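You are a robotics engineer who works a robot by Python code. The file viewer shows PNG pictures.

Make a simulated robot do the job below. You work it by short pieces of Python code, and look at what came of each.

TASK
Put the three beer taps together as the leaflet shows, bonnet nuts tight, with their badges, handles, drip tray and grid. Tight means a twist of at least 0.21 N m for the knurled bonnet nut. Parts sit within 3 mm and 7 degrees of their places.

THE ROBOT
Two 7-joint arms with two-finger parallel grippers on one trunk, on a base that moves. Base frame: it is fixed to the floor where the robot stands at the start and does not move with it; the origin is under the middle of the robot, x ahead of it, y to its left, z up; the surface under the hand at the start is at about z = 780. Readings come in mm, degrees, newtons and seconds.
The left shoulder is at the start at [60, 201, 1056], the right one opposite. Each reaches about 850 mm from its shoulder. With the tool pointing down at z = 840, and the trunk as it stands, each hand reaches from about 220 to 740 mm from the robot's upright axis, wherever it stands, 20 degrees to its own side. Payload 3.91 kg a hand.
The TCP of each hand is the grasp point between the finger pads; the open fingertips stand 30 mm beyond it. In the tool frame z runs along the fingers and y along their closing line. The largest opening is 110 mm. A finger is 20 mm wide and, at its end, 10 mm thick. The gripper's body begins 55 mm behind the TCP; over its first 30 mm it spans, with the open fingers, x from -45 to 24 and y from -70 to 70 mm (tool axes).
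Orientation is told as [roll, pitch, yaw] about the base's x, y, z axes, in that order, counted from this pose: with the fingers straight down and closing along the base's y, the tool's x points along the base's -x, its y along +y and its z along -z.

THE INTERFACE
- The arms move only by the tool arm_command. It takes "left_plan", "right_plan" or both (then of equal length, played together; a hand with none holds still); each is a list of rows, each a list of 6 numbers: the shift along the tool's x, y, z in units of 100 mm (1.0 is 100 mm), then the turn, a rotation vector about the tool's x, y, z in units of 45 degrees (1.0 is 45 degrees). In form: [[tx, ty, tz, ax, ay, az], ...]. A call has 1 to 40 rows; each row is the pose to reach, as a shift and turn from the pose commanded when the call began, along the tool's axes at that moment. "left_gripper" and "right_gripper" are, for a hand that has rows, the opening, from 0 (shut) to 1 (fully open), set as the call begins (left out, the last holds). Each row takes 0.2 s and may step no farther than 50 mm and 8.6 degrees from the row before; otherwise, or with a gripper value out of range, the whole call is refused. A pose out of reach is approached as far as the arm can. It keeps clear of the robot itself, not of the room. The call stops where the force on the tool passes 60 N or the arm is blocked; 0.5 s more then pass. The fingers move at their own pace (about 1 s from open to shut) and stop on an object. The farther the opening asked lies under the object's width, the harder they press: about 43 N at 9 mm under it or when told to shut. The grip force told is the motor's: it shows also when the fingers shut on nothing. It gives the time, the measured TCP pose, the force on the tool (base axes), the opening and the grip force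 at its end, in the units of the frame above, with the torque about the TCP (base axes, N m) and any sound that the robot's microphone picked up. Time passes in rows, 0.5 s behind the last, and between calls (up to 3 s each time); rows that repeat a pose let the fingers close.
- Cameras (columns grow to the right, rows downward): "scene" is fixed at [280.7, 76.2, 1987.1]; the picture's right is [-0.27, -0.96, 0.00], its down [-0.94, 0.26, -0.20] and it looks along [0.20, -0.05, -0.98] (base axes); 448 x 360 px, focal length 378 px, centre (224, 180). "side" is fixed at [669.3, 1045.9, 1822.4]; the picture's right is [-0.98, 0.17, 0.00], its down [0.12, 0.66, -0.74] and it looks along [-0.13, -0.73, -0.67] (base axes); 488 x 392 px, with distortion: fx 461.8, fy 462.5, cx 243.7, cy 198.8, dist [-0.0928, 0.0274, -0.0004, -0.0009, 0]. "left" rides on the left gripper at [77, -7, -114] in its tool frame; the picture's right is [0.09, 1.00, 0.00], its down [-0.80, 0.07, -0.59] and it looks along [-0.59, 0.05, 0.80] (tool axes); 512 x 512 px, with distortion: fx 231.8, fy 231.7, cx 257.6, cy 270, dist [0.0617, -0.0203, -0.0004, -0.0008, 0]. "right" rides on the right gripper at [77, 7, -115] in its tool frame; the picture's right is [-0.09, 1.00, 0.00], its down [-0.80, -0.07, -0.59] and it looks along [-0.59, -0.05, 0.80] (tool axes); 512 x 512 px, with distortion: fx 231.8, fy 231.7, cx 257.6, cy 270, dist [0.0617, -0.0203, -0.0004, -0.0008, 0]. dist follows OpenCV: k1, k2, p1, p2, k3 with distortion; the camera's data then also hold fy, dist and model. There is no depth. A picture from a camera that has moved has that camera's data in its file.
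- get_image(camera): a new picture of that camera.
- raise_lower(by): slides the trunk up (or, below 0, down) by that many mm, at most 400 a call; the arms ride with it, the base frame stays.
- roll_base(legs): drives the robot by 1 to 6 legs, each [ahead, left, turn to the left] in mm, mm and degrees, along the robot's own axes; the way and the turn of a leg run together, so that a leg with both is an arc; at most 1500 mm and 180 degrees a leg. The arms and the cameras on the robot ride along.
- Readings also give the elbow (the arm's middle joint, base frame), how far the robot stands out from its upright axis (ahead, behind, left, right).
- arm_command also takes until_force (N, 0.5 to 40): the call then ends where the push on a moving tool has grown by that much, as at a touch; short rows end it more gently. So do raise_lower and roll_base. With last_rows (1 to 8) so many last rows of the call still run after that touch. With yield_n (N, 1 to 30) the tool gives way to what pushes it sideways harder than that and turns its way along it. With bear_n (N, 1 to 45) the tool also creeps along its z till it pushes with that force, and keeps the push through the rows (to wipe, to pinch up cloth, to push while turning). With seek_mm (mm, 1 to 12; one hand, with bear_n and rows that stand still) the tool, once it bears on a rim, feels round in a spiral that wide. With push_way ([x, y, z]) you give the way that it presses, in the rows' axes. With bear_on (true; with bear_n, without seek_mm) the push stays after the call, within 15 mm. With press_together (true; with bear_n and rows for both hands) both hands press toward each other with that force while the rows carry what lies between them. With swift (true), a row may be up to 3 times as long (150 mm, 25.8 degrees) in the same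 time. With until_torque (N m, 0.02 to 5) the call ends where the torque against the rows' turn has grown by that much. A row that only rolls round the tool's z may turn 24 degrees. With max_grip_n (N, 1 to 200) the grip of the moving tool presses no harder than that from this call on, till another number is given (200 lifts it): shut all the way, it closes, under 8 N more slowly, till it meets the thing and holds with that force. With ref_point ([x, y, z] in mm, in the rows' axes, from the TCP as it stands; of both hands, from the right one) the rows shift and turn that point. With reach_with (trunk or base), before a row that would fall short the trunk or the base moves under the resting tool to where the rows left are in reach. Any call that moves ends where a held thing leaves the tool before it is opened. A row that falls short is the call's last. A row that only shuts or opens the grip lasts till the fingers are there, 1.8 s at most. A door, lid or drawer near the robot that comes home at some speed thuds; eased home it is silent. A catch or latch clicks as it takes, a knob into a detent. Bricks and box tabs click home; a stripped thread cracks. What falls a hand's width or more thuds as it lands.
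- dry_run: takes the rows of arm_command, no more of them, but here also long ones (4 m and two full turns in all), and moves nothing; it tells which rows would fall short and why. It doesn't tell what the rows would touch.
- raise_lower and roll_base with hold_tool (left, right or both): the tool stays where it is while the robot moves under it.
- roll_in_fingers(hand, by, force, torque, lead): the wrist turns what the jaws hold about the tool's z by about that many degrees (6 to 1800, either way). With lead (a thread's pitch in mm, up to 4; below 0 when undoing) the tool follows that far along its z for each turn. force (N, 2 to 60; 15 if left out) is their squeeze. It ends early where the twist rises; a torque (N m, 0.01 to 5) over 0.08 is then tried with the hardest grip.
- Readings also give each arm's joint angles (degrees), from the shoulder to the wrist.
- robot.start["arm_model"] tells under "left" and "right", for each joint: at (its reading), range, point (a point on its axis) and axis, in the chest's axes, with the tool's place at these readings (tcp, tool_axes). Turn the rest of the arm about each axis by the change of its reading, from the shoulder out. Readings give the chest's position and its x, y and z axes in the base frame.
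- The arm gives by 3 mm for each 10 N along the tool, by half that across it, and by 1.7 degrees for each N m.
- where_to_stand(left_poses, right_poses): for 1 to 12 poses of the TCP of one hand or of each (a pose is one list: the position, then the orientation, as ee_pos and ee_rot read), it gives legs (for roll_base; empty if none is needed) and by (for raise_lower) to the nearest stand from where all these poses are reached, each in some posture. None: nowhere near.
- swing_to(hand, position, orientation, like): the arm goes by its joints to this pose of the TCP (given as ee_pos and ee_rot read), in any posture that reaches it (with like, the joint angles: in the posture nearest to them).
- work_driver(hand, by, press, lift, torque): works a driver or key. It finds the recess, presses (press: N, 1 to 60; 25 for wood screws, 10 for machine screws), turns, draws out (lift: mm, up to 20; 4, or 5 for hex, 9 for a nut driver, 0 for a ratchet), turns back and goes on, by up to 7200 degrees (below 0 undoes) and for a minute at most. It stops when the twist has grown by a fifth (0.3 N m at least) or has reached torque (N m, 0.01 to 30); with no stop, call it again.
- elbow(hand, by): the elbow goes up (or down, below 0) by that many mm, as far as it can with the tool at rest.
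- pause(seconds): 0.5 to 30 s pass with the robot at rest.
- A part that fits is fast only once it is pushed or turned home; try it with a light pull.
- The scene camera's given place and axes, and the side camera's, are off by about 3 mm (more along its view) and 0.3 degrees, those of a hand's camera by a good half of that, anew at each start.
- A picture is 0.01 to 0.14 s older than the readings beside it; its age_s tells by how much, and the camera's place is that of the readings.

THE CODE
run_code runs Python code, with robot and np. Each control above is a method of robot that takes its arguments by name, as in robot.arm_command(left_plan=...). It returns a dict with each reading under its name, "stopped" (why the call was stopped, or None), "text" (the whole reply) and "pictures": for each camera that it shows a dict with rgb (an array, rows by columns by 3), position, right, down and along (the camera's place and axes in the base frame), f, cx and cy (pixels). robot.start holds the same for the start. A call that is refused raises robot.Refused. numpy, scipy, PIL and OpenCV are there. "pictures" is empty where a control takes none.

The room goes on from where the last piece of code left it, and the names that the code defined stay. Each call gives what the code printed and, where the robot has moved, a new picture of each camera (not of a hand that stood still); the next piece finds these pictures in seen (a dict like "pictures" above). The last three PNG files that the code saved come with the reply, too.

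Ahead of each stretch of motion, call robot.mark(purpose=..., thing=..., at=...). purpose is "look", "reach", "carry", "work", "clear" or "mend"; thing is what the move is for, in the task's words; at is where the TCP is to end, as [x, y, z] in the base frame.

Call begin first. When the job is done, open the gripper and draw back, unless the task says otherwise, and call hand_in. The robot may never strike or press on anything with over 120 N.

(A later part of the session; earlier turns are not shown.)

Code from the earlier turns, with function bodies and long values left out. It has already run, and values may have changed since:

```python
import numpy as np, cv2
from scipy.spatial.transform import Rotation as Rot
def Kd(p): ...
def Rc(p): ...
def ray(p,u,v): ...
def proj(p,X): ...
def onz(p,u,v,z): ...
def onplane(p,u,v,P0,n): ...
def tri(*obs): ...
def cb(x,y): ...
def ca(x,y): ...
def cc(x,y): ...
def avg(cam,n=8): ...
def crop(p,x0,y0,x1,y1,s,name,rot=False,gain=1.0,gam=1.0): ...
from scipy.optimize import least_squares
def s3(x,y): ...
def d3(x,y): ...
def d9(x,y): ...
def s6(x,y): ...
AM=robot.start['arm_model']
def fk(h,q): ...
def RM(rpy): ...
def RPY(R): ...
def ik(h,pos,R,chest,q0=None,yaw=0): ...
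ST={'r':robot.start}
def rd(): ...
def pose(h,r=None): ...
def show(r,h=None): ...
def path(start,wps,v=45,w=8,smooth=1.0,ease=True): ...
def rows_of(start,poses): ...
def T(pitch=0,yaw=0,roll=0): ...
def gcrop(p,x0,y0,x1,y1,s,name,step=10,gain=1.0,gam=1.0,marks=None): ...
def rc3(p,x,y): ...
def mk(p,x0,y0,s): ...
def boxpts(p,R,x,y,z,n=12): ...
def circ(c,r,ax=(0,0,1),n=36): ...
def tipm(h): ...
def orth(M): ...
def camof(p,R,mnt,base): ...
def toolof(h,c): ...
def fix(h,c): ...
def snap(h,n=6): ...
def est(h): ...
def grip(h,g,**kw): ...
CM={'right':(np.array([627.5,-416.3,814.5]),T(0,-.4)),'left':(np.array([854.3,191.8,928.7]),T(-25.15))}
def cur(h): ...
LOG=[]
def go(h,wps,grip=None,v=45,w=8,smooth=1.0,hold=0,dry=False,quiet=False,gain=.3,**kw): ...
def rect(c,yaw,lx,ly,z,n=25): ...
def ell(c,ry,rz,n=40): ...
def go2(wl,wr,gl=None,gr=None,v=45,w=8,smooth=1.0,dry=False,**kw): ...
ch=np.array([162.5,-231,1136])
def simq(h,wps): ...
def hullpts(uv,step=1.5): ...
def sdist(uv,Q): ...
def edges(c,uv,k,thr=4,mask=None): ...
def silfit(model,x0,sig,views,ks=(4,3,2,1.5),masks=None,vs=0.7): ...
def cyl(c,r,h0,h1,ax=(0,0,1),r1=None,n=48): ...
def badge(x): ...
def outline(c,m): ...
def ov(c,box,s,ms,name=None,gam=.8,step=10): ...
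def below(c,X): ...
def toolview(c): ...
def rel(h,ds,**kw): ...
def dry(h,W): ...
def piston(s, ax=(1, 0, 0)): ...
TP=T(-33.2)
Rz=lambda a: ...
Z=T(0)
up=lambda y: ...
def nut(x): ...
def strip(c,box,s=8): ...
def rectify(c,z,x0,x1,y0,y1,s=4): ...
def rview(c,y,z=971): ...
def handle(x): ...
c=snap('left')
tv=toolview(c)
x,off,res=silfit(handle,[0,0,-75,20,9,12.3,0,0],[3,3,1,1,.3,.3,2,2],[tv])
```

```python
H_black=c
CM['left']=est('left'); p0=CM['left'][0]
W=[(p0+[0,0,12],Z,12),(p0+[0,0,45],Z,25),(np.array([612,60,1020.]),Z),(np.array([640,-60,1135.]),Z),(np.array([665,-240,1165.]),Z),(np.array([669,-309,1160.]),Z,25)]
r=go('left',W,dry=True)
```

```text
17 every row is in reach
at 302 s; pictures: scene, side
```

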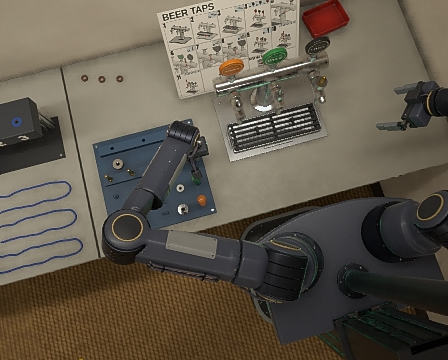

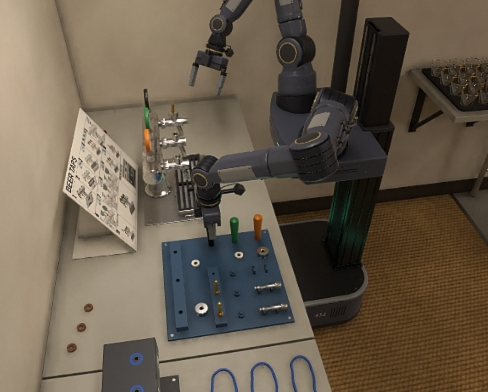

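```python
robot.mark(purpose='carry',thing='black handle',at=[670,-310.5,1098])
r=go('left',W)
c=snap('left'); print(c['tool'][0]); tv=toolview(c)
gcrop(c,200,130,320,300,6,'a.png',gam=0.7)
print(rd()['left_joint angles'])
```

```text
left pos [665.6, -308.7, 1158.6] rot [0.2, -0.2, 0.0] F [0.2, 0.6, -1.0] T [0.0, 0.02, -0.02] open 24.8 grip 42.5
  t 306.9 stopped None ["left joints allow a turn about the tool's z of: [50.0, -310.0]"]
  est-cmd [-3.26 -0.19 -1.52] [ 0.22 -0.22  0.02]
[ 665.87 -309.67 1158.35]
[-14.0, 62.4, 59.5, 56.9, 119.5, -100.4, -119.9]
at 307 s; pictures: scene, left, side, a.png
```

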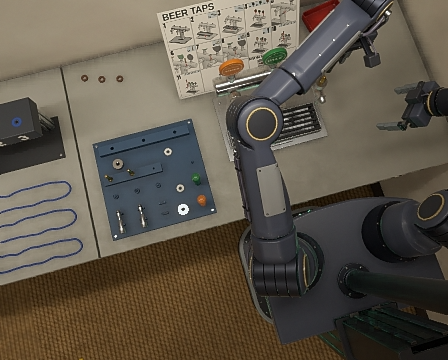

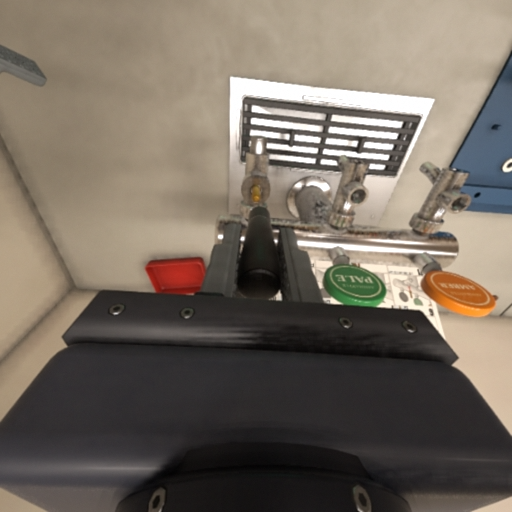

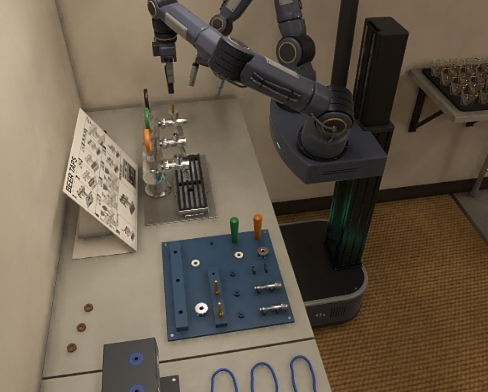

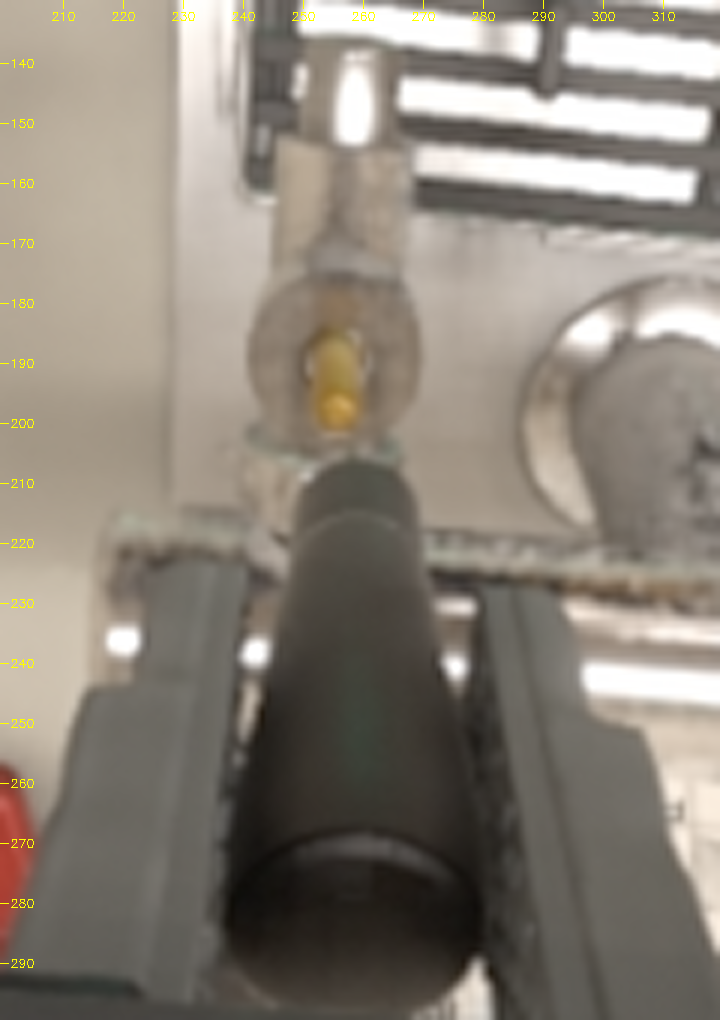

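```python
z0=c['tool'][0][2]
print('lever top',onz(tv,255.7,198,1042.0-z0), 'nut',onz(tv,255.3,189.6,1009.3-z0))
print('handle bottom', onz(tv,258.7,214.8,-75))
print(onz(c,255.7,198,1042.0),onz(c,255.3,189.6,1009.3))
gcrop(c,230,165,290,235,14,'a.png',gam=0.8,step=5,marks=None)
gcrop(tv,230,165,290,235,14,'b.png',gam=0.8,step=5,marks=[circ([1.3,0.3,-75],9.0),circ([1.3,0.3,-63],9.0),circ(onz(tv,255.3,189.6,1009.3-z0),16.5)])
```

```text
lever top [   1.75   -2.33 -116.35] nut [   3.77   -2.79 -149.05]
handle bottom [  1.63   0.47 -75.  ]
[ 668.11 -311.52 1042.  ] [ 670.27 -311.84 1009.3 ]
at 307 s; pictures: a.png, b.png
```

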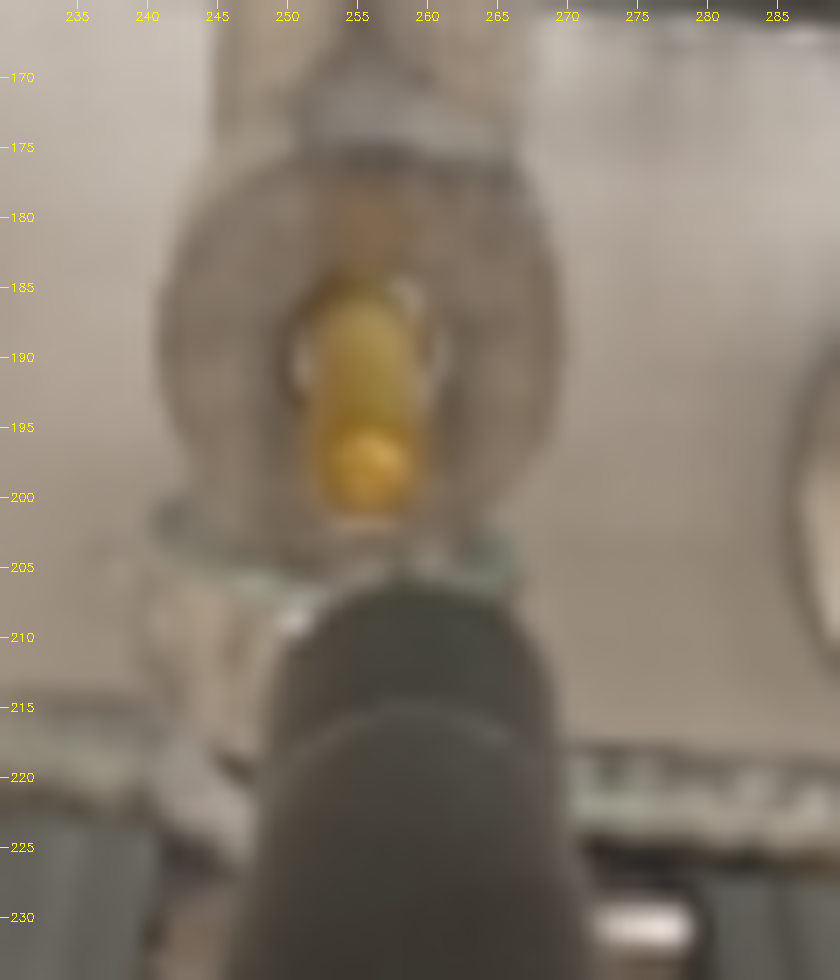

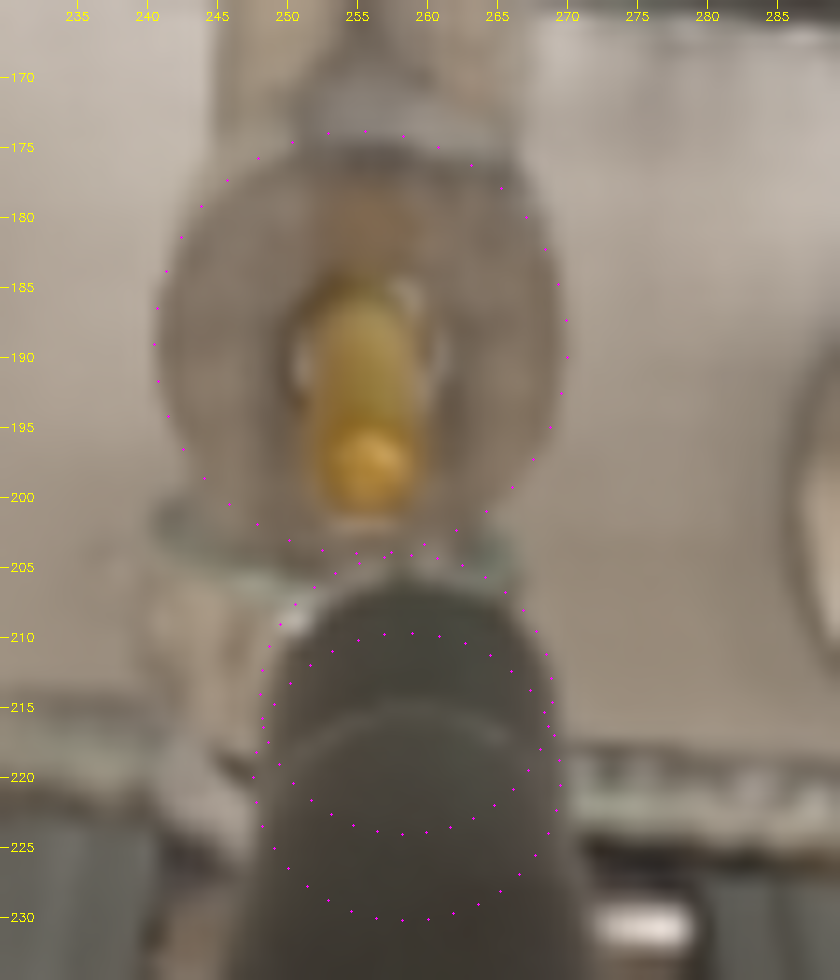

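```python
r=rel('left',[(0.8,-2.3,-10,20),(0.8,-2.3,-24,15)],until_force=5)
c=snap('left'); print(c['tool'][0]); tv=toolview(c); z0=c['tool'][0][2]
gcrop(tv,230,170,290,240,14,'a.png',gam=0.8,step=5,marks=[circ([2.2,0.4,1009.3-z0],16.5),circ([2.2,0.4,1040-z0],4)])
```

```text
left pos [666.3, -310.6, 1134.4] rot [0.2, -0.2, 0.1] F [-0.4, -0.3, -0.4] T [-0.01, -0.01, 0.01] open 24.8 grip 42.7
  t 308.5 stopped None ["left joints allow a turn about the tool's z of: [50.0, -310.0]"]
  est-cmd [ 0.86  0.92 -0.21] [-0.02  0.04  0.09]
[ 668.5  -310.53 1134.14]
at 309 s; pictures: scene, left, side, a.png
```

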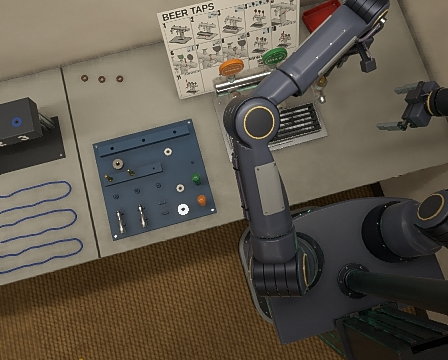

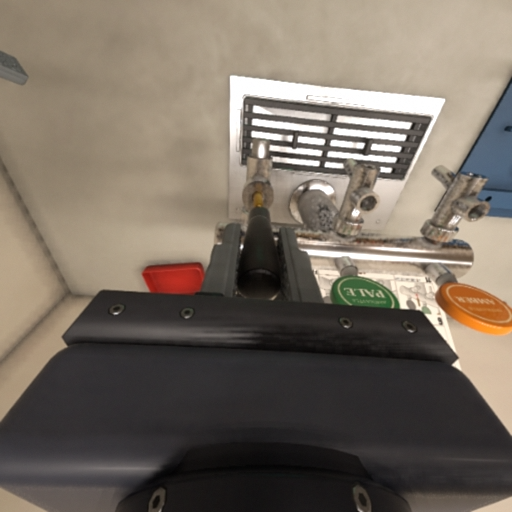

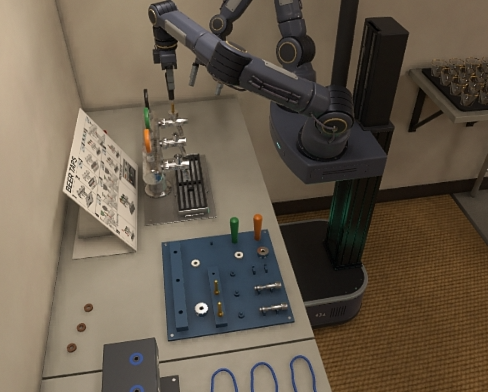

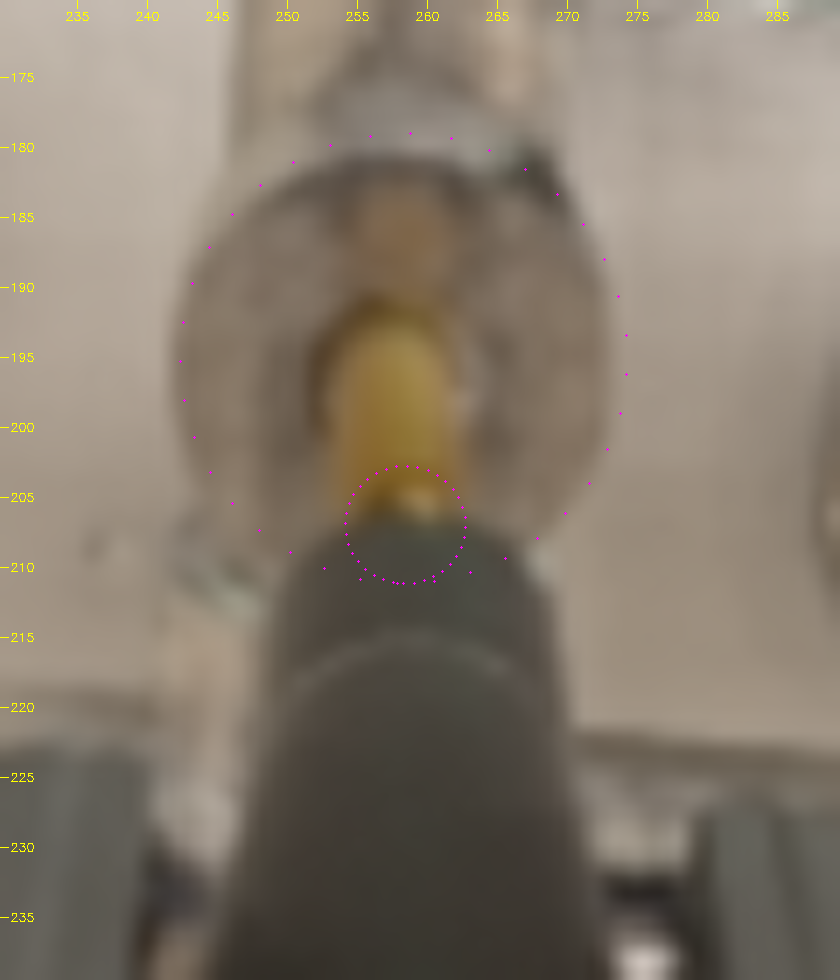

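```python
r=rel('left',[(0.6,-0.2,-14,7),(0.6,-0.2,-50,4)],until_force=6)
c=snap('left'); print(c['tool'][0]); tv=toolview(c); z0=c['tool'][0][2]
gcrop(tv,220,170,300,300,8,'a.png',gam=0.8,step=5,marks=[circ([2.2,0.4,1009.3-z0],16.5)])
s=avg('side',6); gcrop(s,145,70,205,140,12,'b.png',gam=0.8)
```

```text
left pos [668.6, -311.6, 1097.0] rot [0.1, -0.1, 0.0] F [0.8, -1.1, 1.1] T [-0.07, 0.07, -0.02] open 24.8 grip 42.6
  t 311.3 stopped stopped in row 11 (left hand): the force on the tool changed by as much as was asked; the commanded pose now lies on the row's line, as far along as the tool got ["left joints allow a turn about the tool's z of: [50.0, -310.0]", 'heard: snap', "stopped in row 11 (left hand): the force on the tool changed by as much as was asked; the commanded pose now lies on the row's line, as far along as the tool got"]
  est-cmd [ 0.6  -0.74 12.7 ] [-0.09  0.08 -0.13]
[ 668.59 -311.41 1096.94]
at 311 s; pictures: scene, left, side, a.png, b.png
```

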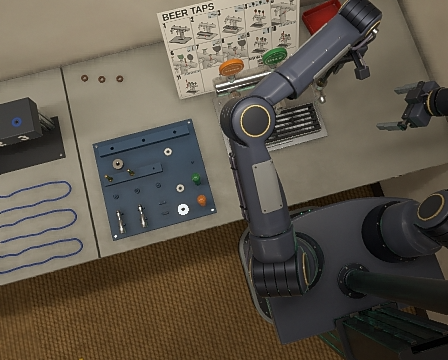

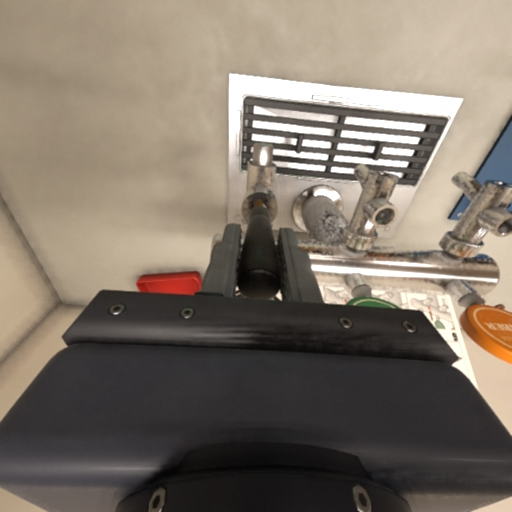

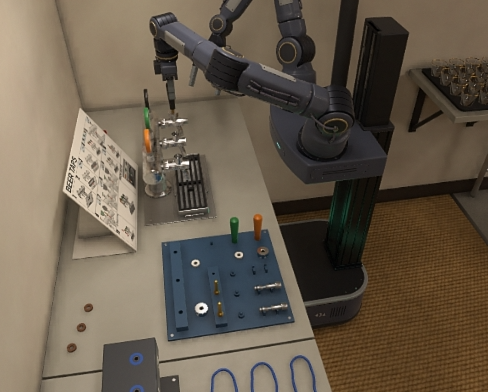

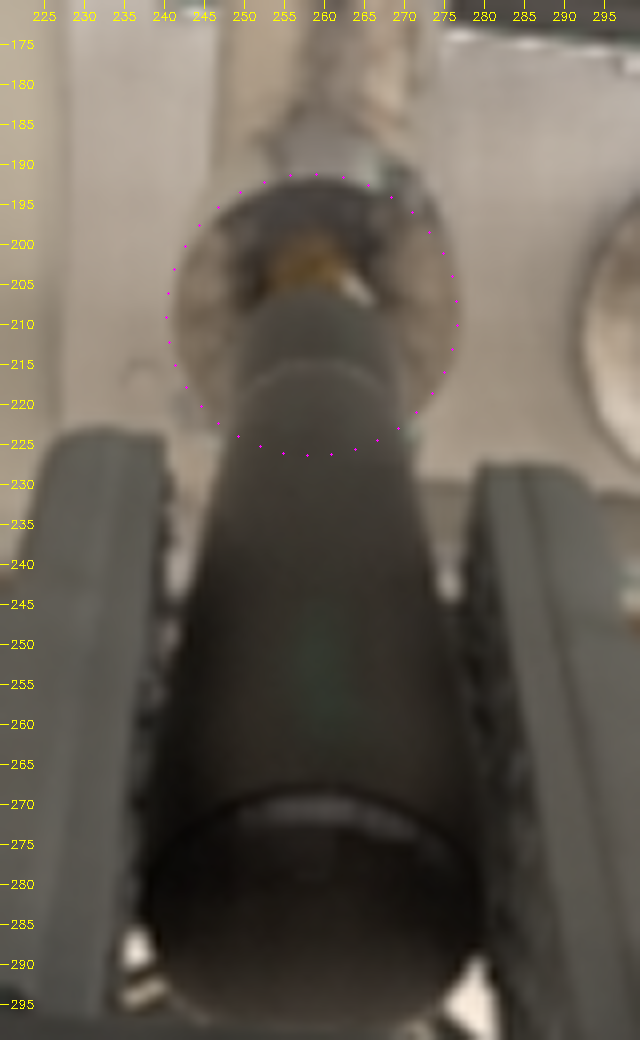

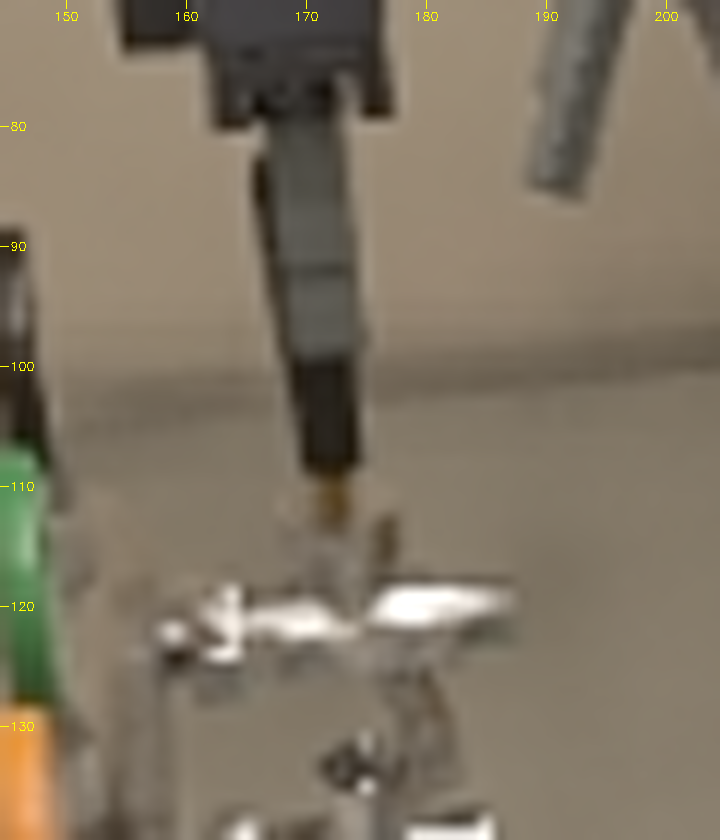

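```python
r=rd(); print(r['left_joint angles'], r.get('chest position'), ch)
print({k:v for k,v in r.items() if k not in('pictures','text')})
for j in robot.start['arm_model']['left']['joints'] if 'joints' in robot.start['arm_model']['left'] else [robot.start['arm_model']['left']]: print(j)
for i,(h,p,e,rr) in enumerate(LOG):
    if h=='left': print(i,np.round(p[0]),np.round(RPY(p[1])) if False else '',rr['left_joint angles'])
```

```text
[-10.7, 66.0, 58.0, 63.2, 117.5, -93.4, -117.3] [162.5, -232.6, 1135.4] [ 162.5 -231.  1136. ]
{'stopped': "stopped in row 11 (left hand): the force on the tool changed by as much as was asked; the commanded pose now lies on the row's line, as far along as the tool got", 'time_s': 311.3, 'left_ee_pos': [668.6, -311.6, 1097.0], 'left_ee_rot': [0.1, -0.1, 0.0], 'left_contact_force': [0.8, -1.1, 1.1], 'left_wrist_torque': [-0.07, 0.07, -0.02], 'left_opening': 24.8, 'left_grasp_force': 42.6, 'left_joint angles': [-10.7, 66.0, 58.0, 63.2, 117.5, -93.4, -117.3], 'left_elbow': [523.4, -33.6, 1285.2], 'right_ee_pos': [540.3, -481.4, 1017.6], 'right_ee_rot': [0.0, -30.0, 45.2], 'right_contact_force': [0.1, 0.6, -0.7], 'right_wrist_torque': [-0.01, -0.02, -0.03], 'right_opening': 109.7, 'right_grasp_force': 0.0, 'right_joint angles': [44.7, 10.5, 25.9, 129.3, 11.2, 22.7, -78.3], 'right_elbow': [268.5, -587.2, 1433.1], "left joints allow a turn about the tool's z of": [50.0, -310.0], 'trunk travel left (down, up)': [-580.0, 10.0], 'robot x, y, heading': [158.3, -231.0, 0.6], 'stands out': [557.0, 287.0, 287.0, 428.0], 'chest position': [162.5, -232.6, 1135.4], 'chest axes': [[1.0, 0.0063, -0.0018], [-0.0063, 1.0, 0.001], [0.0018, -0.001, 1.0]], 'heard': 'snap', 'stopped in row 11 (left hand)': "the force on the tool changed by as much as was asked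; the commanded pose now lies on the row's line, as far along as the tool got"}
{'at': [4.42, 4.07, 0.1, 85.12, -20.0, 89.26, -4.34], 'range': [[-129.0, 129.0], [-84.0, 118.0], [-147.0, 147.0], [2.0, 152.0], [-164.0, 164.0], [-115.0, 115.0], [-172.0, 172.0]], 'point': [[58.8, 145.6, -150.8], [58.6, 200.7, 0.4], [65.6, 235.9, 95.3], [82.1, 317.9, 316.6], [181.6, 325.4, 315.5], [393.2, 341.4, 313.1], [393.3, 341.5, 243.1]], 'axis': [[-0.0012, 0.3423, 0.9396], [-0.0766, 0.9368, -0.3414], [-0.0695, -0.3466, -0.9355], [-0.0749, 0.9369, -0.3415], [-0.9971, -0.0756, 0.0112], [-0.0756, 0.9971, 0.0005], [-0.0016, -0.0006, 1.0]], 'slides': [False, False, False, False, False, False, False], 'tcp': [393.5, 341.6, 108.1], 'tool_axes': [[-1.0, 0.0, -0.0016], [0.0, 1.0, 0.0006], [0.0016, 0.0006, -1.0]]}
6 [860. 196. 843.]  [27.3, 72.0, 10.2, 42.8, -25.1, 36.0, -15.2]
7 [862. 196. 828.]  [27.5, 73.6, 10.2, 41.3, -24.9, 35.7, -15.7]
8 [ 630. -250.  865.]  [-57.0, 71.5, -33.8, 104.0, 6.2, 3.3, 35.3]
9 [ 630. -250.  832.]  [-55.7, 72.3, -33.2, 104.6, 6.2, 0.8, 35.1]
10 [ 626. -250.  833.]  [-57.2, 76.2, -34.2, 102.8, 7.2, 1.6, 36.0]
11 [ 590. -245.  890.]  [-62.3, 66.5, -34.6, 112.9, 7.0, 1.5, 35.4]
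12 [713. 128. 945.]  [0.7, 50.0, -26.8, 74.2, 1.2, 52.8, -18.8]
13 [712. 129. 868.]  [4.7, 57.7, -24.8, 73.9, 2.2, 44.7, -19.6]
14 [ 751. -310. 1120.]  [-37.5, 69.5, -22.9, 29.5, 3.5, 92.1, 26.9]
15 [ 750. -311. 1105.]  [-38.0, 69.1, -22.8, 32.9, 3.5, 89.3, 27.1]
16 [ 750. -311. 1079.]  [-37.8, 69.6, -22.6, 36.3, 3.4, 85.3, 27.0]
17 [ 715. -310. 1090.]  [-42.3, 62.2, -22.9, 50.6, 2.7, 79.4, 28.4]
18 [712. 233. 868.]  [17.5, 59.8, -22.4, 60.9, 2.4, 51.5, -29.7]
19 [713. 234. 867.]  [17.9, 60.0, -22.3, 60.1, 2.4, 52.0, -30.0]
20 [ 750. -192. 1110.]  [-32.4, 55.4, -23.3, 53.1, 0.0, 80.2, 17.0]
21 [ 754. -191. 1103.]  [-31.6, 55.7, -23.3, 52.7, 0.0, 80.0, 16.4]
22 [ 754. -191. 1076.]  [-31.1, 56.9, -22.9, 55.5, 0.2, 75.9, 16.4]
23 [ 716. -188. 1089.]  [-35.0, 50.7, -23.8, 66.5, -1.1, 71.9, 18.7]
24 [711. 339. 895.]  [29.2, 63.9, -21.5, 38.5, 3.5, 66.3, -38.6]
25 [712. 339. 870.]  [29.8, 66.6, -21.2, 38.1, 3.6, 64.0, -38.3]
26 [ 751.  -70. 1112.]  [-23.9, 46.1, -25.3, 62.2, -2.0, 76.5, 5.3]
27 [ 750.  -71. 1106.]  [-23.3, 47.2, -25.1, 61.3, -1.8, 76.3, 5.2]
28 [ 752.  -72. 1076.]  [-22.4, 48.2, -24.6, 63.9, -1.5, 72.4, 4.9]
29 [ 714.  -69. 1089.]  [-26.1, 42.0, -26.0, 74.3, -3.6, 68.6, 7.2]
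30 [424. 225. 850.]  [107.5, 44.8, 43.7, 126.9, 0.7, -8.3, -87.4]
31 [425. 225. 821.]  [105.9, 51.1, 41.0, 123.4, -1.7, -9.7, -88.5]
32 [ 543. -310.  989.]  [-15.1, 62.7, 47.2, 113.9, 80.1, -74.6, -61.0]
33 [ 550. -311.  988.]  [-14.9, 62.5, 47.1, 113.9, 80.4, -74.7, -60.9]
34 [ 579. -310.  988.]  [-12.5, 63.0, 46.7, 109.9, 79.5, -72.8, -66.2]
35 [ 619. -311.  988.]  [-11.1, 63.6, 45.2, 104.2, 79.8, -70.2, -72.6]
36 [ 589. -310. 1012.]  [-12.4, 59.7, 47.5, 107.2, 83.6, -72.4, -71.4]
37 [612. 225. 895.]  [65.3, 53.5, 53.0, 89.4, 110.5, -63.2, -169.6]
38 [612. 225. 862.]  [64.0, 57.7, 50.5, 86.8, 107.9, -61.2, -169.3]
39 [ 669. -310. 1094.]  [-11.9, 64.4, 52.9, 63.6, 121.2, -90.6, -118.8]
40 [ 671. -311. 1073.]  [-11.1, 65.7, 52.5, 64.9, 120.5, -88.4, -118.2]
41 [ 672. -311. 1038.]  [-9.9, 67.6, 51.5, 66.5, 119.1, -85.7, -117.7]
42 [ 672. -311. 1091.]  [-11.9, 64.9, 53.1, 62.9, 121.1, -90.7, -119.2]
43 [653. 120. 845.]  [49.8, 62.0, 45.5, 89.1, 104.7, -59.5, -153.2]
44 [653. 119. 813.]  [49.7, 64.9, 43.7, 87.2, 102.9, -57.7, -153.4]
45 [ 670. -310. 1088.]  [-12.4, 65.1, 52.0, 61.7, 121.6, -90.4, -120.0]
46 [ 671. -311. 1078.]  [-11.4, 64.9, 51.9, 64.7, 121.5, -88.8, -118.5]
47 [ 670. -310. 1028.]  [-9.5, 67.9, 50.3, 68.3, 119.1, -83.7, -116.8]
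48 [ 669. -310. 1088.]  [-11.4, 64.2, 52.4, 64.7, 121.4, -89.3, -118.5]
49 [660. 223. 852.]  [56.7, 62.1, 47.9, 76.5, 109.4, -63.0, -171.6]
50 [661. 221. 821.]  [56.7, 65.5, 46.1, 75.2, 107.4, -60.4, -171.3]
51 [661. 222. 822.]  [56.3, 65.6, 46.1, 74.8, 107.4, -60.6, -171.3]
52 [ 669. -310. 1092.]  [-11.7, 64.1, 52.7, 64.6, 121.3, -89.9, -118.2]
53 [ 670. -310. 1069.]  [-11.1, 65.8, 52.1, 64.9, 120.6, -88.3, -118.3]
54 [ 670. -310. 1024.]  [-9.7, 67.5, 51.1, 67.7, 119.2, -84.9, -117.0]
55 [ 671. -310. 1028.]  [-9.5, 68.2, 50.8, 67.5, 118.8, -84.3, -117.2]
56 [ 670. -310. 1095.]  [-10.0, 66.4, 59.0, 63.3, 116.5, -93.5, -117.5]
57 [602. 102. 922.]  [58.8, 54.1, 61.0, 103.0, 104.9, -68.8, -147.0]
58 [602. 101. 862.]  [57.8, 60.5, 54.5, 102.0, 97.9, -63.6, -144.7]
59 [601. 100. 862.]  [58.1, 60.2, 54.4, 102.7, 97.7, -63.3, -144.2]
60 [ 669. -309. 1160.]  [-14.0, 62.4, 59.5, 56.9, 119.5, -100.4, -119.9]
61 [ 667. -311. 1134.]  [-12.7, 63.8, 59.0, 59.6, 118.8, -97.6, -118.7]
62 [ 668. -311. 1084.]  [-10.7, 66.0, 58.0, 63.2, 117.5, -93.4, -117.3]
at 311 s; pictures: none, as the robot has not moved
```

```python
ch=np.array([162.5,-232.0,1135.6])
def ik3(h,pos,R,j3,q0):
    m=AM[h]; lo,hi=np.array(m['range']).T
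    pos=np.array(pos,float)-ch
    def f(q):
        p,Rq,_=fk(h,q); return np.r_[p-pos,200*Rot.from_matrix(R.T@Rq).as_rotvec(),5*(q[2]-j3)]
    r=least_squares(f,np.array(q0,float))
    q=(r.x+180)%360-180
    return q,np.linalg.norm(r.fun)
for nm,P,R in [('p2',(424.5,295.5,850),TP),('p3',(424.5,365.7,850),TP),('tap2',(543,-190.6,988),TP),('tap3',(543,-70.7,988),TP)]:
    print(nm)
    for j3 in (-40,-20,0,15,30,45,60,75):
        q,e=ik3('left',P,R,j3,[90 if nm[0]=='p' else 0,50,j3,110,60,-40,-80])
        if q[5]>0: q[4]=(q[4]+360)%360-180; q[5]*=-1; q[6]=(q[6]+360)%360-180
        print('  ',np.round(q),round(e,1),'elbow',np.round(fk('left',q)[2][3]+ch))
```

```text
p2
   [ 44.  44. -40. 113. -82. -50.  22.] 0.0 elbow [ 388.  205. 1311.]
   [ 59.  38. -20. 113. -89. -38.  21.] 0.0 elbow [ 326.  228. 1326.]
   [ 75.  36.   0. 113. -95. -27.  21.] 0.0 elbow [ 272.  243. 1326.]
   [  87.   37.   15.  113. -102.  -20.   24.] 0.0 elbow [ 231.  252. 1320.]
   [  99.   40.   30.  113. -118.  -12.   35.] 0.0 elbow [ 187.  259. 1305.]
   [110.  46.  45. 113. 175.  -6.  97.] 0.0 elbow [ 139.  264. 1279.]
   [119.  55.  60. 113. 109. -15. 156.] 0.0 elbow [  85.  263. 1233.]
   [126.  70.  75. 113.  92. -32. 164.] 0.0 elbow [  35.  250. 1157.]
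p3
   [ 50.  46. -40.  99. -92. -53.  35.] 0.0 elbow [ 380.  224. 1291.]
   [  63.   41.  -20.   99. -103.  -41.   37.] 0.0 elbow [ 321.  242. 1308.]
   [  78.   39.    0.   99. -116.  -32.   43.] 0.0 elbow [ 267.  255. 1310.]
   [  88.   40.   15.   99. -129.  -25.   51.] 0.0 elbow [ 227.  262. 1303.]
   [  99.   43.   30.   99. -151.  -20.   68.] 0.0 elbow [ 185.  268. 1289.]
   [109.  49.  45.  99. 174. -18.  97.] 0.0 elbow [ 140.  271. 1264.]
   [117.  57.  60.  99. 136. -23. 127.] 0.0 elbow [  93.  270. 1222.]
   [122.  69.  75.  99. 111. -35. 144.] 0.0 elbow [  52.  260. 1157.]
tap2
   [-71.  45. -40. 132.  74.  -9. -37.] 0.0 elbow [ 296. -160. 1439.]
   [-54.  38. -20. 132.  80. -23. -48.] 0.0 elbow [ 342.  -99. 1444.]
   [-37.  36.   0. 132.  80. -35. -52.] 0.0 elbow [ 380.  -50. 1434.]
   [-24.  37.  15. 132.  79. -43. -55.] 0.0 elbow [ 408.  -16. 1417.]
   [-11.  41.  30. 132.  77. -52. -58.] 0.0 elbow [ 437.   18. 1392.]
   [  2.  47.  45. 132.  75. -64. -61.] 0.0 elbow [ 469.   54. 1350.]
   [ 13.  59.  60. 132.  71. -79. -66.] 0.0 elbow [ 503.   89. 1278.]
   [  21.   78.   75.  132.   64. -100.  -74.] 0.0 elbow [ 529.  105. 1159.]
tap3
   [-48.  29. -40. 142.  27. -16. -18.] 0.0 elbow [ 333.  -46. 1455.]
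   [-30.  25. -20. 142.  48. -22. -42.] 0.0 elbow [ 343.    7. 1449.]
   [-12.  23.   0. 142.  57. -28. -54.] 0.0 elbow [ 352.   48. 1437.]
   [  1.  24.  15. 142.  61. -33. -60.] 0.0 elbow [ 359.   77. 1425.]
   [ 15.  27.  30. 142.  64. -39. -65.] 0.0 elbow [ 367.  108. 1407.]
   [ 28.  31.  45. 142.  66. -47. -71.] 0.0 elbow [ 377.  144. 1380.]
   [ 39.  40.  60. 142.  67. -58. -77.] 0.0 elbow [ 390.  187. 1331.]
   [ 48.  57.  75. 142.  66. -76. -86.] 0.0 elbow [ 409.  231. 1235.]
at 311 s; pictures: none, as the robot has not moved
```

```python
q_now=np.array(rd()['left_joint angles'])
def swingsim(q0,q1,n=12):
    for t in np.linspace(0,1,n+1):
        q=q0+(q1-q0)*t; p,R,pts=fk('left',q); p=p+ch
        print(round(t,2),'tcp',np.round(p),'tip',np.round(p+30*R[:,2]),'cam',np.round(p+R@np.array([90,-7,-114])),'dir',np.round(R[:,2],2),'yaxis',np.round(R[:,1],2),'elbow',np.round(pts[3]+ch))
qa,e,a=ik('left',(650,-290,1175),Z,ch,q_now); print(qa,e,a)
for j3 in (48,55):
    qb,e=ik3('left',(424.5,295.5,880),TP,j3,[115,50,j3,113,-40,10,-55]); print(qb,e)
    swingsim(qa,qb)
```

```text
[ -10.59   58.53   61.35   62.06  121.72 -101.01 -118.43] 0.00017796450163189216 5.7459924552501595e-05
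[111.95  40.78  48.   115.06  -2.18   8.69 -82.73] 3.5138873790656145e-11
0.0 tcp [ 650. -290. 1175.] tip [ 650. -290. 1145.] cam [ 560. -297. 1289.] dir [ 0. -0. -1.] yaxis [ 0.  1. -0.] elbow [ 504.  -21. 1320.]
0.08 tcp [ 722. -217. 1146.] tip [ 727. -216. 1116.] cam [ 616. -243. 1241.] dir [ 0.18  0.03 -0.98] yaxis [-0.19  0.98 -0.01] elbow [ 505.   30. 1310.]
0.17 tcp [ 777. -132. 1121.] tip [ 788. -129. 1093.] cam [ 661. -177. 1195.] dir [ 0.35  0.09 -0.93] yaxis [-0.32  0.95 -0.02] elbow [ 496.   79. 1300.]
0.25 tcp [ 813.  -41. 1101.] tip [ 827.  -36. 1075.] cam [ 691. -102. 1153.] dir [ 0.48  0.18 -0.86] yaxis [-0.41  0.91 -0.04] elbow [ 478.  125. 1291.]
0.33 tcp [ 828.   48. 1084.] tip [ 846.   56. 1061.] cam [ 704.  -23. 1113.] dir [ 0.58  0.27 -0.77] yaxis [-0.46  0.89 -0.04] elbow [ 453.  166. 1283.]
0.42 tcp [ 825.  129. 1067.] tip [ 844.  139. 1047.] cam [ 700.   55. 1078.] dir [ 0.66  0.33 -0.68] yaxis [-0.47  0.88 -0.02] elbow [ 421.  202. 1277.]
0.5 tcp [ 804.  198. 1049.] tip [ 825.  209. 1031.] cam [ 677.  127. 1046.] dir [ 0.71  0.37 -0.6 ] yaxis [-0.45  0.89  0.02] elbow [ 384.  231. 1274.]
0.58 tcp [ 769.  254. 1027.] tip [ 791.  265. 1010.] cam [ 639.  189. 1016.] dir [ 0.74  0.37 -0.56] yaxis [-0.4   0.91  0.06] elbow [ 343.  253. 1273.]
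0.67 tcp [ 721.  293. 1000.] tip [743. 304. 983.] cam [586. 239. 989.] dir [ 0.76  0.34 -0.56] yaxis [-0.34  0.94  0.1 ] elbow [ 301.  267. 1274.]
0.75 tcp [661. 318. 969.] tip [683. 326. 952.] cam [522. 274. 965.] dir [ 0.75  0.28 -0.6 ] yaxis [-0.25  0.96  0.13] elbow [ 257.  273. 1279.]
0.83 tcp [590. 326. 937.] tip [612. 332. 917.] cam [449. 295. 946.] dir [ 0.72  0.21 -0.67] yaxis [-0.16  0.98  0.13] elbow [ 215.  272. 1286.]
0.92 tcp [511. 319. 906.] tip [530. 322. 883.] cam [369. 299. 932.] dir [ 0.65  0.11 -0.75] yaxis [-0.07  0.99  0.09] elbow [ 175.  263. 1295.]
1.0 tcp [425. 296. 880.] tip [441. 296. 855.] cam [287. 288. 926.] dir [ 0.55  0.   -0.84] yaxis [0. 1. 0.] elbow [ 138.  249. 1306.]
[116.52  44.69  55.   115.06 -35.74  10.51 -51.73] 5.212524931145266e-12
0.0 tcp [ 650. -290. 1175.] tip [ 650. -290. 1145.] cam [ 560. -297. 1289.] dir [ 0. -0. -1.] yaxis [ 0.  1. -0.] elbow [ 504.  -21. 1320.]
0.08 tcp [ 730. -212. 1146.] tip [ 737. -211. 1117.] cam [ 622. -244. 1238.] dir [ 0.22  0.04 -0.98] yaxis [-0.23  0.97 -0.01] elbow [ 506.   31. 1308.]
0.17 tcp [ 791. -121. 1126.] tip [ 803. -117. 1099.] cam [ 674. -177. 1190.] dir [ 0.41  0.14 -0.9 ] yaxis [-0.4   0.92 -0.04] elbow [ 497.   82. 1295.]
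0.25 tcp [ 830.  -25. 1112.] tip [ 847.  -18. 1088.] cam [ 710.  -99. 1148.] dir [ 0.56  0.24 -0.79] yaxis [-0.5   0.86 -0.09] elbow [ 479.  129. 1284.]
0.33 tcp [ 847.   65. 1103.] tip [ 867.   75. 1083.] cam [ 727.  -17. 1112.] dir [ 0.67  0.33 -0.66] yaxis [-0.53  0.84 -0.12] elbow [ 453.  172. 1274.]
0.42 tcp [ 843.  145. 1094.] tip [ 866.  156. 1078.] cam [ 725.   61. 1080.] dir [ 0.75  0.39 -0.53] yaxis [-0.52  0.84 -0.12] elbow [ 420.  209. 1266.]
0.5 tcp [ 823.  209. 1081.] tip [ 847.  221. 1068.] cam [ 704.  132. 1051.] dir [ 0.81  0.4  -0.44] yaxis [-0.48  0.87 -0.1 ] elbow [ 380.  239. 1261.]
0.58 tcp [ 789.  257. 1061.] tip [ 814.  268. 1049.] cam [ 665.  191. 1022.] dir [ 0.85  0.36 -0.38] yaxis [-0.41  0.91 -0.05] elbow [ 337.  262. 1259.]
0.67 tcp [ 741.  290. 1033.] tip [ 767.  299. 1021.] cam [610. 238. 995.] dir [ 0.87  0.3  -0.39] yaxis [-0.33  0.94  0.  ] elbow [ 291.  276. 1259.]
0.75 tcp [680. 309. 996.] tip [706. 316. 983.] cam [543. 270. 969.] dir [ 0.86  0.23 -0.46] yaxis [-0.23  0.97  0.05] elbow [ 244.  281. 1262.]
0.83 tcp [606. 316. 956.] tip [631. 320. 938.] cam [464. 290. 947.] dir [ 0.81  0.15 -0.57] yaxis [-0.14  0.99  0.06] elbow [ 198.  279. 1268.]
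0.92 tcp [520. 311. 915.] tip [542. 313. 894.] cam [377. 295. 932.] dir [ 0.7   0.07 -0.71] yaxis [-0.05  1.    0.05] elbow [ 154.  268. 1277.]
1.0 tcp [425. 296. 880.] tip [441. 296. 855.] cam [287. 288. 926.] dir [ 0.55  0.   -0.84] yaxis [0. 1. 0.] elbow [ 115.  251. 1289.]
at 311 s; pictures: none, as the robot has not moved
```

```python
up=((668,-311,1165),Z)
A=[up,((600,-230,1150),T(-15)),((520,-100,1080),TP),((440,120,1010),TP),((424.5,240,920),TP),((424.5,295.5,850),TP),((424.5,295.5,820),TP)]
r=dry('left',A)
print({k:v for k,v in r.items() if k not in('pictures','text')})
B=A+[((424.5,295.5,870),TP),((440,200,1000),TP),((500,0,1010),TP),((535,-190,988),TP),((614,-190,988),TP)]
r=dry('left',B)
C=B+[((589,-190,1012),TP),((560,-50,1060),T(-15)),((612,295,900),Z)]
r=dry('left',C)
```

```text
left hand would fall short: row 5, 6, 7 (row 5: joint 7 at its end (1 is at the shoulder); short by 34.0 mm and 0.0 degrees; another posture of the arm reaches the last pose; with reach_with the robot looks for a place from which the rows are in reach)
{'stopped': None, 'left hand would fall short': 'row 5, 6, 7 (row 5: joint 7 at its end (1 is at the shoulder); short by 34.0 mm and 0.0 degrees; another posture of the arm reaches the last pose; with reach_with the robot looks for a place from which the rows are in reach)'}
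left hand would fall short: row 5, 6, 7 (row 5: joint 7 at its end (1 is at the shoulder); short by 34.0 mm and 0.0 degrees; another posture of the arm reaches the last pose; with reach_with the robot looks for a place from which the rows are in reach)
left hand would fall short: row 5, 6, 7, 15 (row 5: joint 7 at its end (1 is at the shoulder); short by 34.0 mm and 0.0 degrees; another posture of the arm reaches the last pose; with reach_with the robot looks for a place from which the rows are in reach)
at 311 s; pictures: scene, side
```

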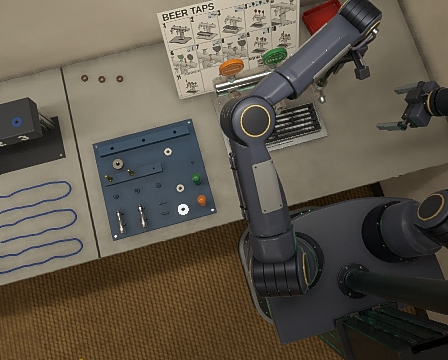

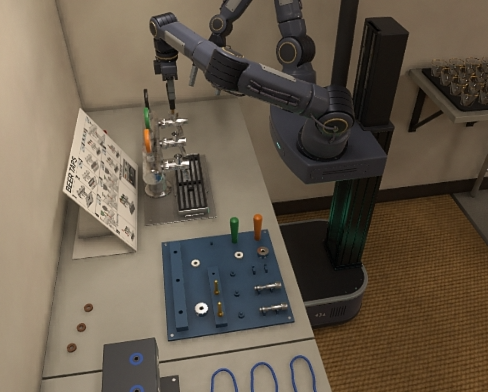

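```python
robot.mark(purpose='clear',thing='black handle',at=[668,-311,1160])
r=grip('left',0.34)
c=snap('left'); gcrop(c,220,170,300,300,7,'a.png',gam=0.8,step=5); HB_rel=c
CM['left']=est('left'); p0=CM['left'][0]
robot.mark(purpose='reach',thing='piston of the middle tap',at=[424.5,295.5,820.5])
W=[(p0+[0,0,62],Z,30),(np.array([610,-240,1165.]),T(-12)),(np.array([505,-60,1095.]),TP),(np.array([445,130,1020.]),TP)]
r=go('left',W)
q=np.array(rd()['left_joint angles']); print(q)
for j3 in (50,58):
    qb,e=ik3('left',(424.5,295.5,865),TP,j3,[115,50,j3,113,-40,10,-55]); print(qb,e)
    swingsim(q,qb,8)
```

```text
left pos [668.8, -311.2, 1096.8] rot [0.2, 0.0, -0.1] F [-0.1, 0.3, 1.2] T [0.01, -0.02, -0.03] open 37.6 grip 0.1
  t 312.3 stopped None ["left joints allow a turn about the tool's z of: [50.0, -310.0]"]
left pos [444.1, 127.6, 1020.7] rot [-0.1, -33.0, 0.0] F [-0.7, 0.3, 0.2] T [-0.01, -0.01, -0.01] open 37.6 grip 0.0
  t 316.1 stopped None ["left joints allow a turn about the tool's z of: [20.0, -320.0]"]
  est-cmd [-0.62 -1.71  1.41] [-0.06  0.2  -0.05]
[ 124.2   63.3  114.9  144.1   91.7  -60.2 -151.7]
[113.18  45.18  50.   114.23 -25.05   7.91 -62.71] 1.0217817205211223e-10
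0.0 tcp [ 447.  125. 1021.] tip [463. 125. 996.] cam [ 309.  119. 1068.] dir [ 0.55 -0.   -0.84] yaxis [0.01 1.   0.  ] elbow [  51.  255. 1193.]
0.12 tcp [ 480.  166. 1019.] tip [499. 169. 996.] cam [ 340.  138. 1048.] dir [ 0.63  0.11 -0.77] yaxis [-0.15  0.99  0.01] elbow [  61.  258. 1205.]
0.25 tcp [ 505.  203. 1015.] tip [526. 209. 994.] cam [ 366.  161. 1028.] dir [ 0.7   0.19 -0.69] yaxis [-0.24  0.97  0.02] elbow [  70.  260. 1216.]
0.38 tcp [ 521.  232. 1007.] tip [544. 239. 989.] cam [ 384.  185. 1006.] dir [ 0.75  0.23 -0.62] yaxis [-0.28  0.96  0.02] elbow [  80.  262. 1228.]
0.5 tcp [529. 253. 993.] tip [553. 260. 976.] cam [391. 208. 984.] dir [ 0.79  0.23 -0.57] yaxis [-0.27  0.96  0.02] elbow [  89.  262. 1239.]
0.62 tcp [527. 266. 971.] tip [551. 272. 954.] cam [386. 229. 962.] dir [ 0.8   0.19 -0.57] yaxis [-0.21  0.98  0.02] elbow [  99.  262. 1251.]
0.75 tcp [511. 275. 940.] tip [534. 278. 921.] cam [368. 248. 940.] dir [ 0.78  0.12 -0.62] yaxis [-0.13  0.99  0.03] elbow [ 108.  261. 1262.]
0.88 tcp [477. 283. 903.] tip [498. 285. 881.] cam [334. 268. 921.] dir [ 0.7   0.05 -0.72] yaxis [-0.06  1.    0.02] elbow [ 117.  260. 1273.]
1.0 tcp [425. 295. 865.] tip [441. 295. 840.] cam [287. 288. 911.] dir [ 0.55 -0.   -0.84] yaxis [0. 1. 0.] elbow [ 127.  257. 1284.]
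[118.16  50.26  58.   114.24 -57.55  12.54 -33.61] 5.909398681190348e-13
0.0 tcp [ 447.  125. 1021.] tip [463. 125. 996.] cam [ 309.  119. 1068.] dir [ 0.55 -0.   -0.84] yaxis [0.01 1.   0.  ] elbow [  51.  255. 1193.]
0.12 tcp [ 486.  177. 1030.] tip [ 506.  181. 1008.] cam [ 346.  141. 1050.] dir [ 0.67  0.15 -0.72] yaxis [-0.19  0.98  0.02] elbow [  57.  257. 1202.]
0.25 tcp [ 514.  218. 1038.] tip [ 537.  226. 1020.] cam [ 377.  168. 1033.] dir [ 0.76  0.25 -0.59] yaxis [-0.3   0.95  0.01] elbow [  63.  258. 1210.]
0.38 tcp [ 533.  246. 1042.] tip [ 558.  255. 1027.] cam [ 400.  193. 1017.] dir [ 0.83  0.28 -0.48] yaxis [-0.32  0.95 -0.  ] elbow [  69.  259. 1219.]
0.5 tcp [ 542.  260. 1033.] tip [ 569.  268. 1021.] cam [409. 214. 998.] dir [ 0.88  0.25 -0.41] yaxis [-0.28  0.96 -0.01] elbow [  75.  259. 1227.]
0.62 tcp [ 541.  265. 1009.] tip [568. 270. 997.] cam [403. 231. 975.] dir [ 0.89  0.16 -0.42] yaxis [-0.19  0.98 -0.01] elbow [  81.  260. 1235.]
0.75 tcp [523. 267. 969.] tip [549. 269. 953.] cam [380. 247. 950.] dir [ 0.86  0.07 -0.51] yaxis [-0.09  1.   -0.01] elbow [  86.  259. 1244.]
0.88 tcp [485. 275. 917.] tip [508. 275. 897.] cam [340. 266. 926.] dir [ 0.75  0.   -0.67] yaxis [-0.02  1.   -0.02] elbow [  92.  259. 1252.]
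1.0 tcp [424. 296. 865.] tip [441. 296. 840.] cam [287. 288. 911.] dir [ 0.55 -0.   -0.84] yaxis [0. 1. 0.] elbow [  98.  258. 1260.]
at 316 s; pictures: scene, left, side, a.png
```

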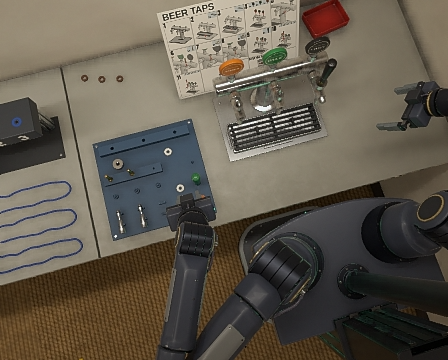

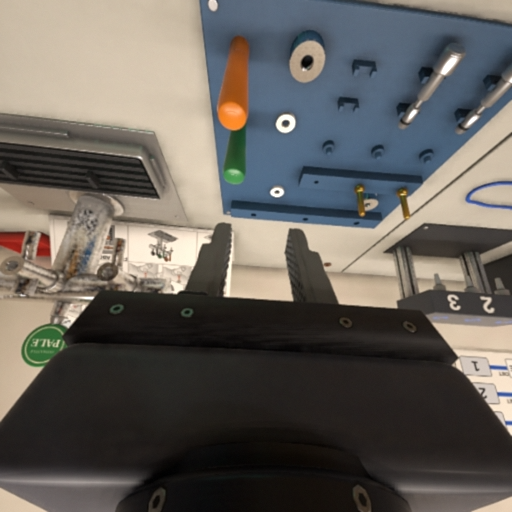

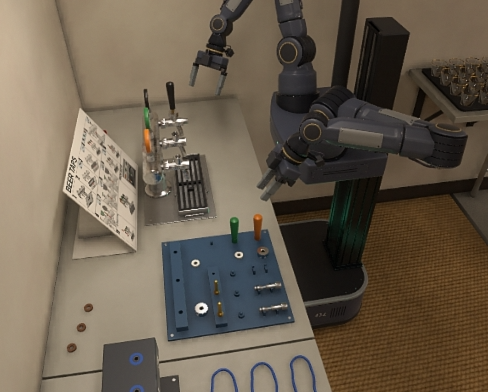

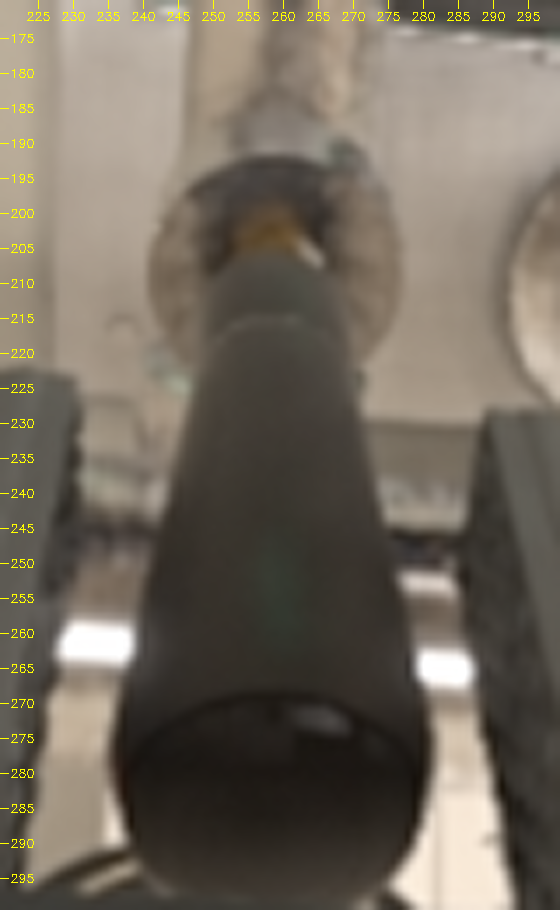

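```python
qb,e=ik3('left',(424.5,295.5,870),TP,56,[115,50,56,113,-40,10,-55]); print(qb)
r=robot.swing_to(hand='left',position=[424.5,295.5,870],orientation=[0,-33.2,0],like=[float(x) for x in qb]); ST['r']=r; show(r,'left'); print(r['left_joint angles'])
c=snap('left'); print(c['tool'][0])
gcrop(c,180,80,340,300,5,'a.png',gam=0.8)
```

```text
[117.02  47.69  56.   114.53 -47.7   11.01 -41.76]
left pos [424.1, 295.9, 870.1] rot [-0.1, -33.3, 0.2] F [0.2, -0.1, 0.7] T [-0.01, -0.02, -0.03] open 37.6 grip 0.1
  t 320.3 stopped None []
[115.6, 46.5, 54.8, 115.1, -44.7, 9.8, -43.7]
[427.3  295.77 870.77]
at 320 s; pictures: scene, left, side, a.png
```

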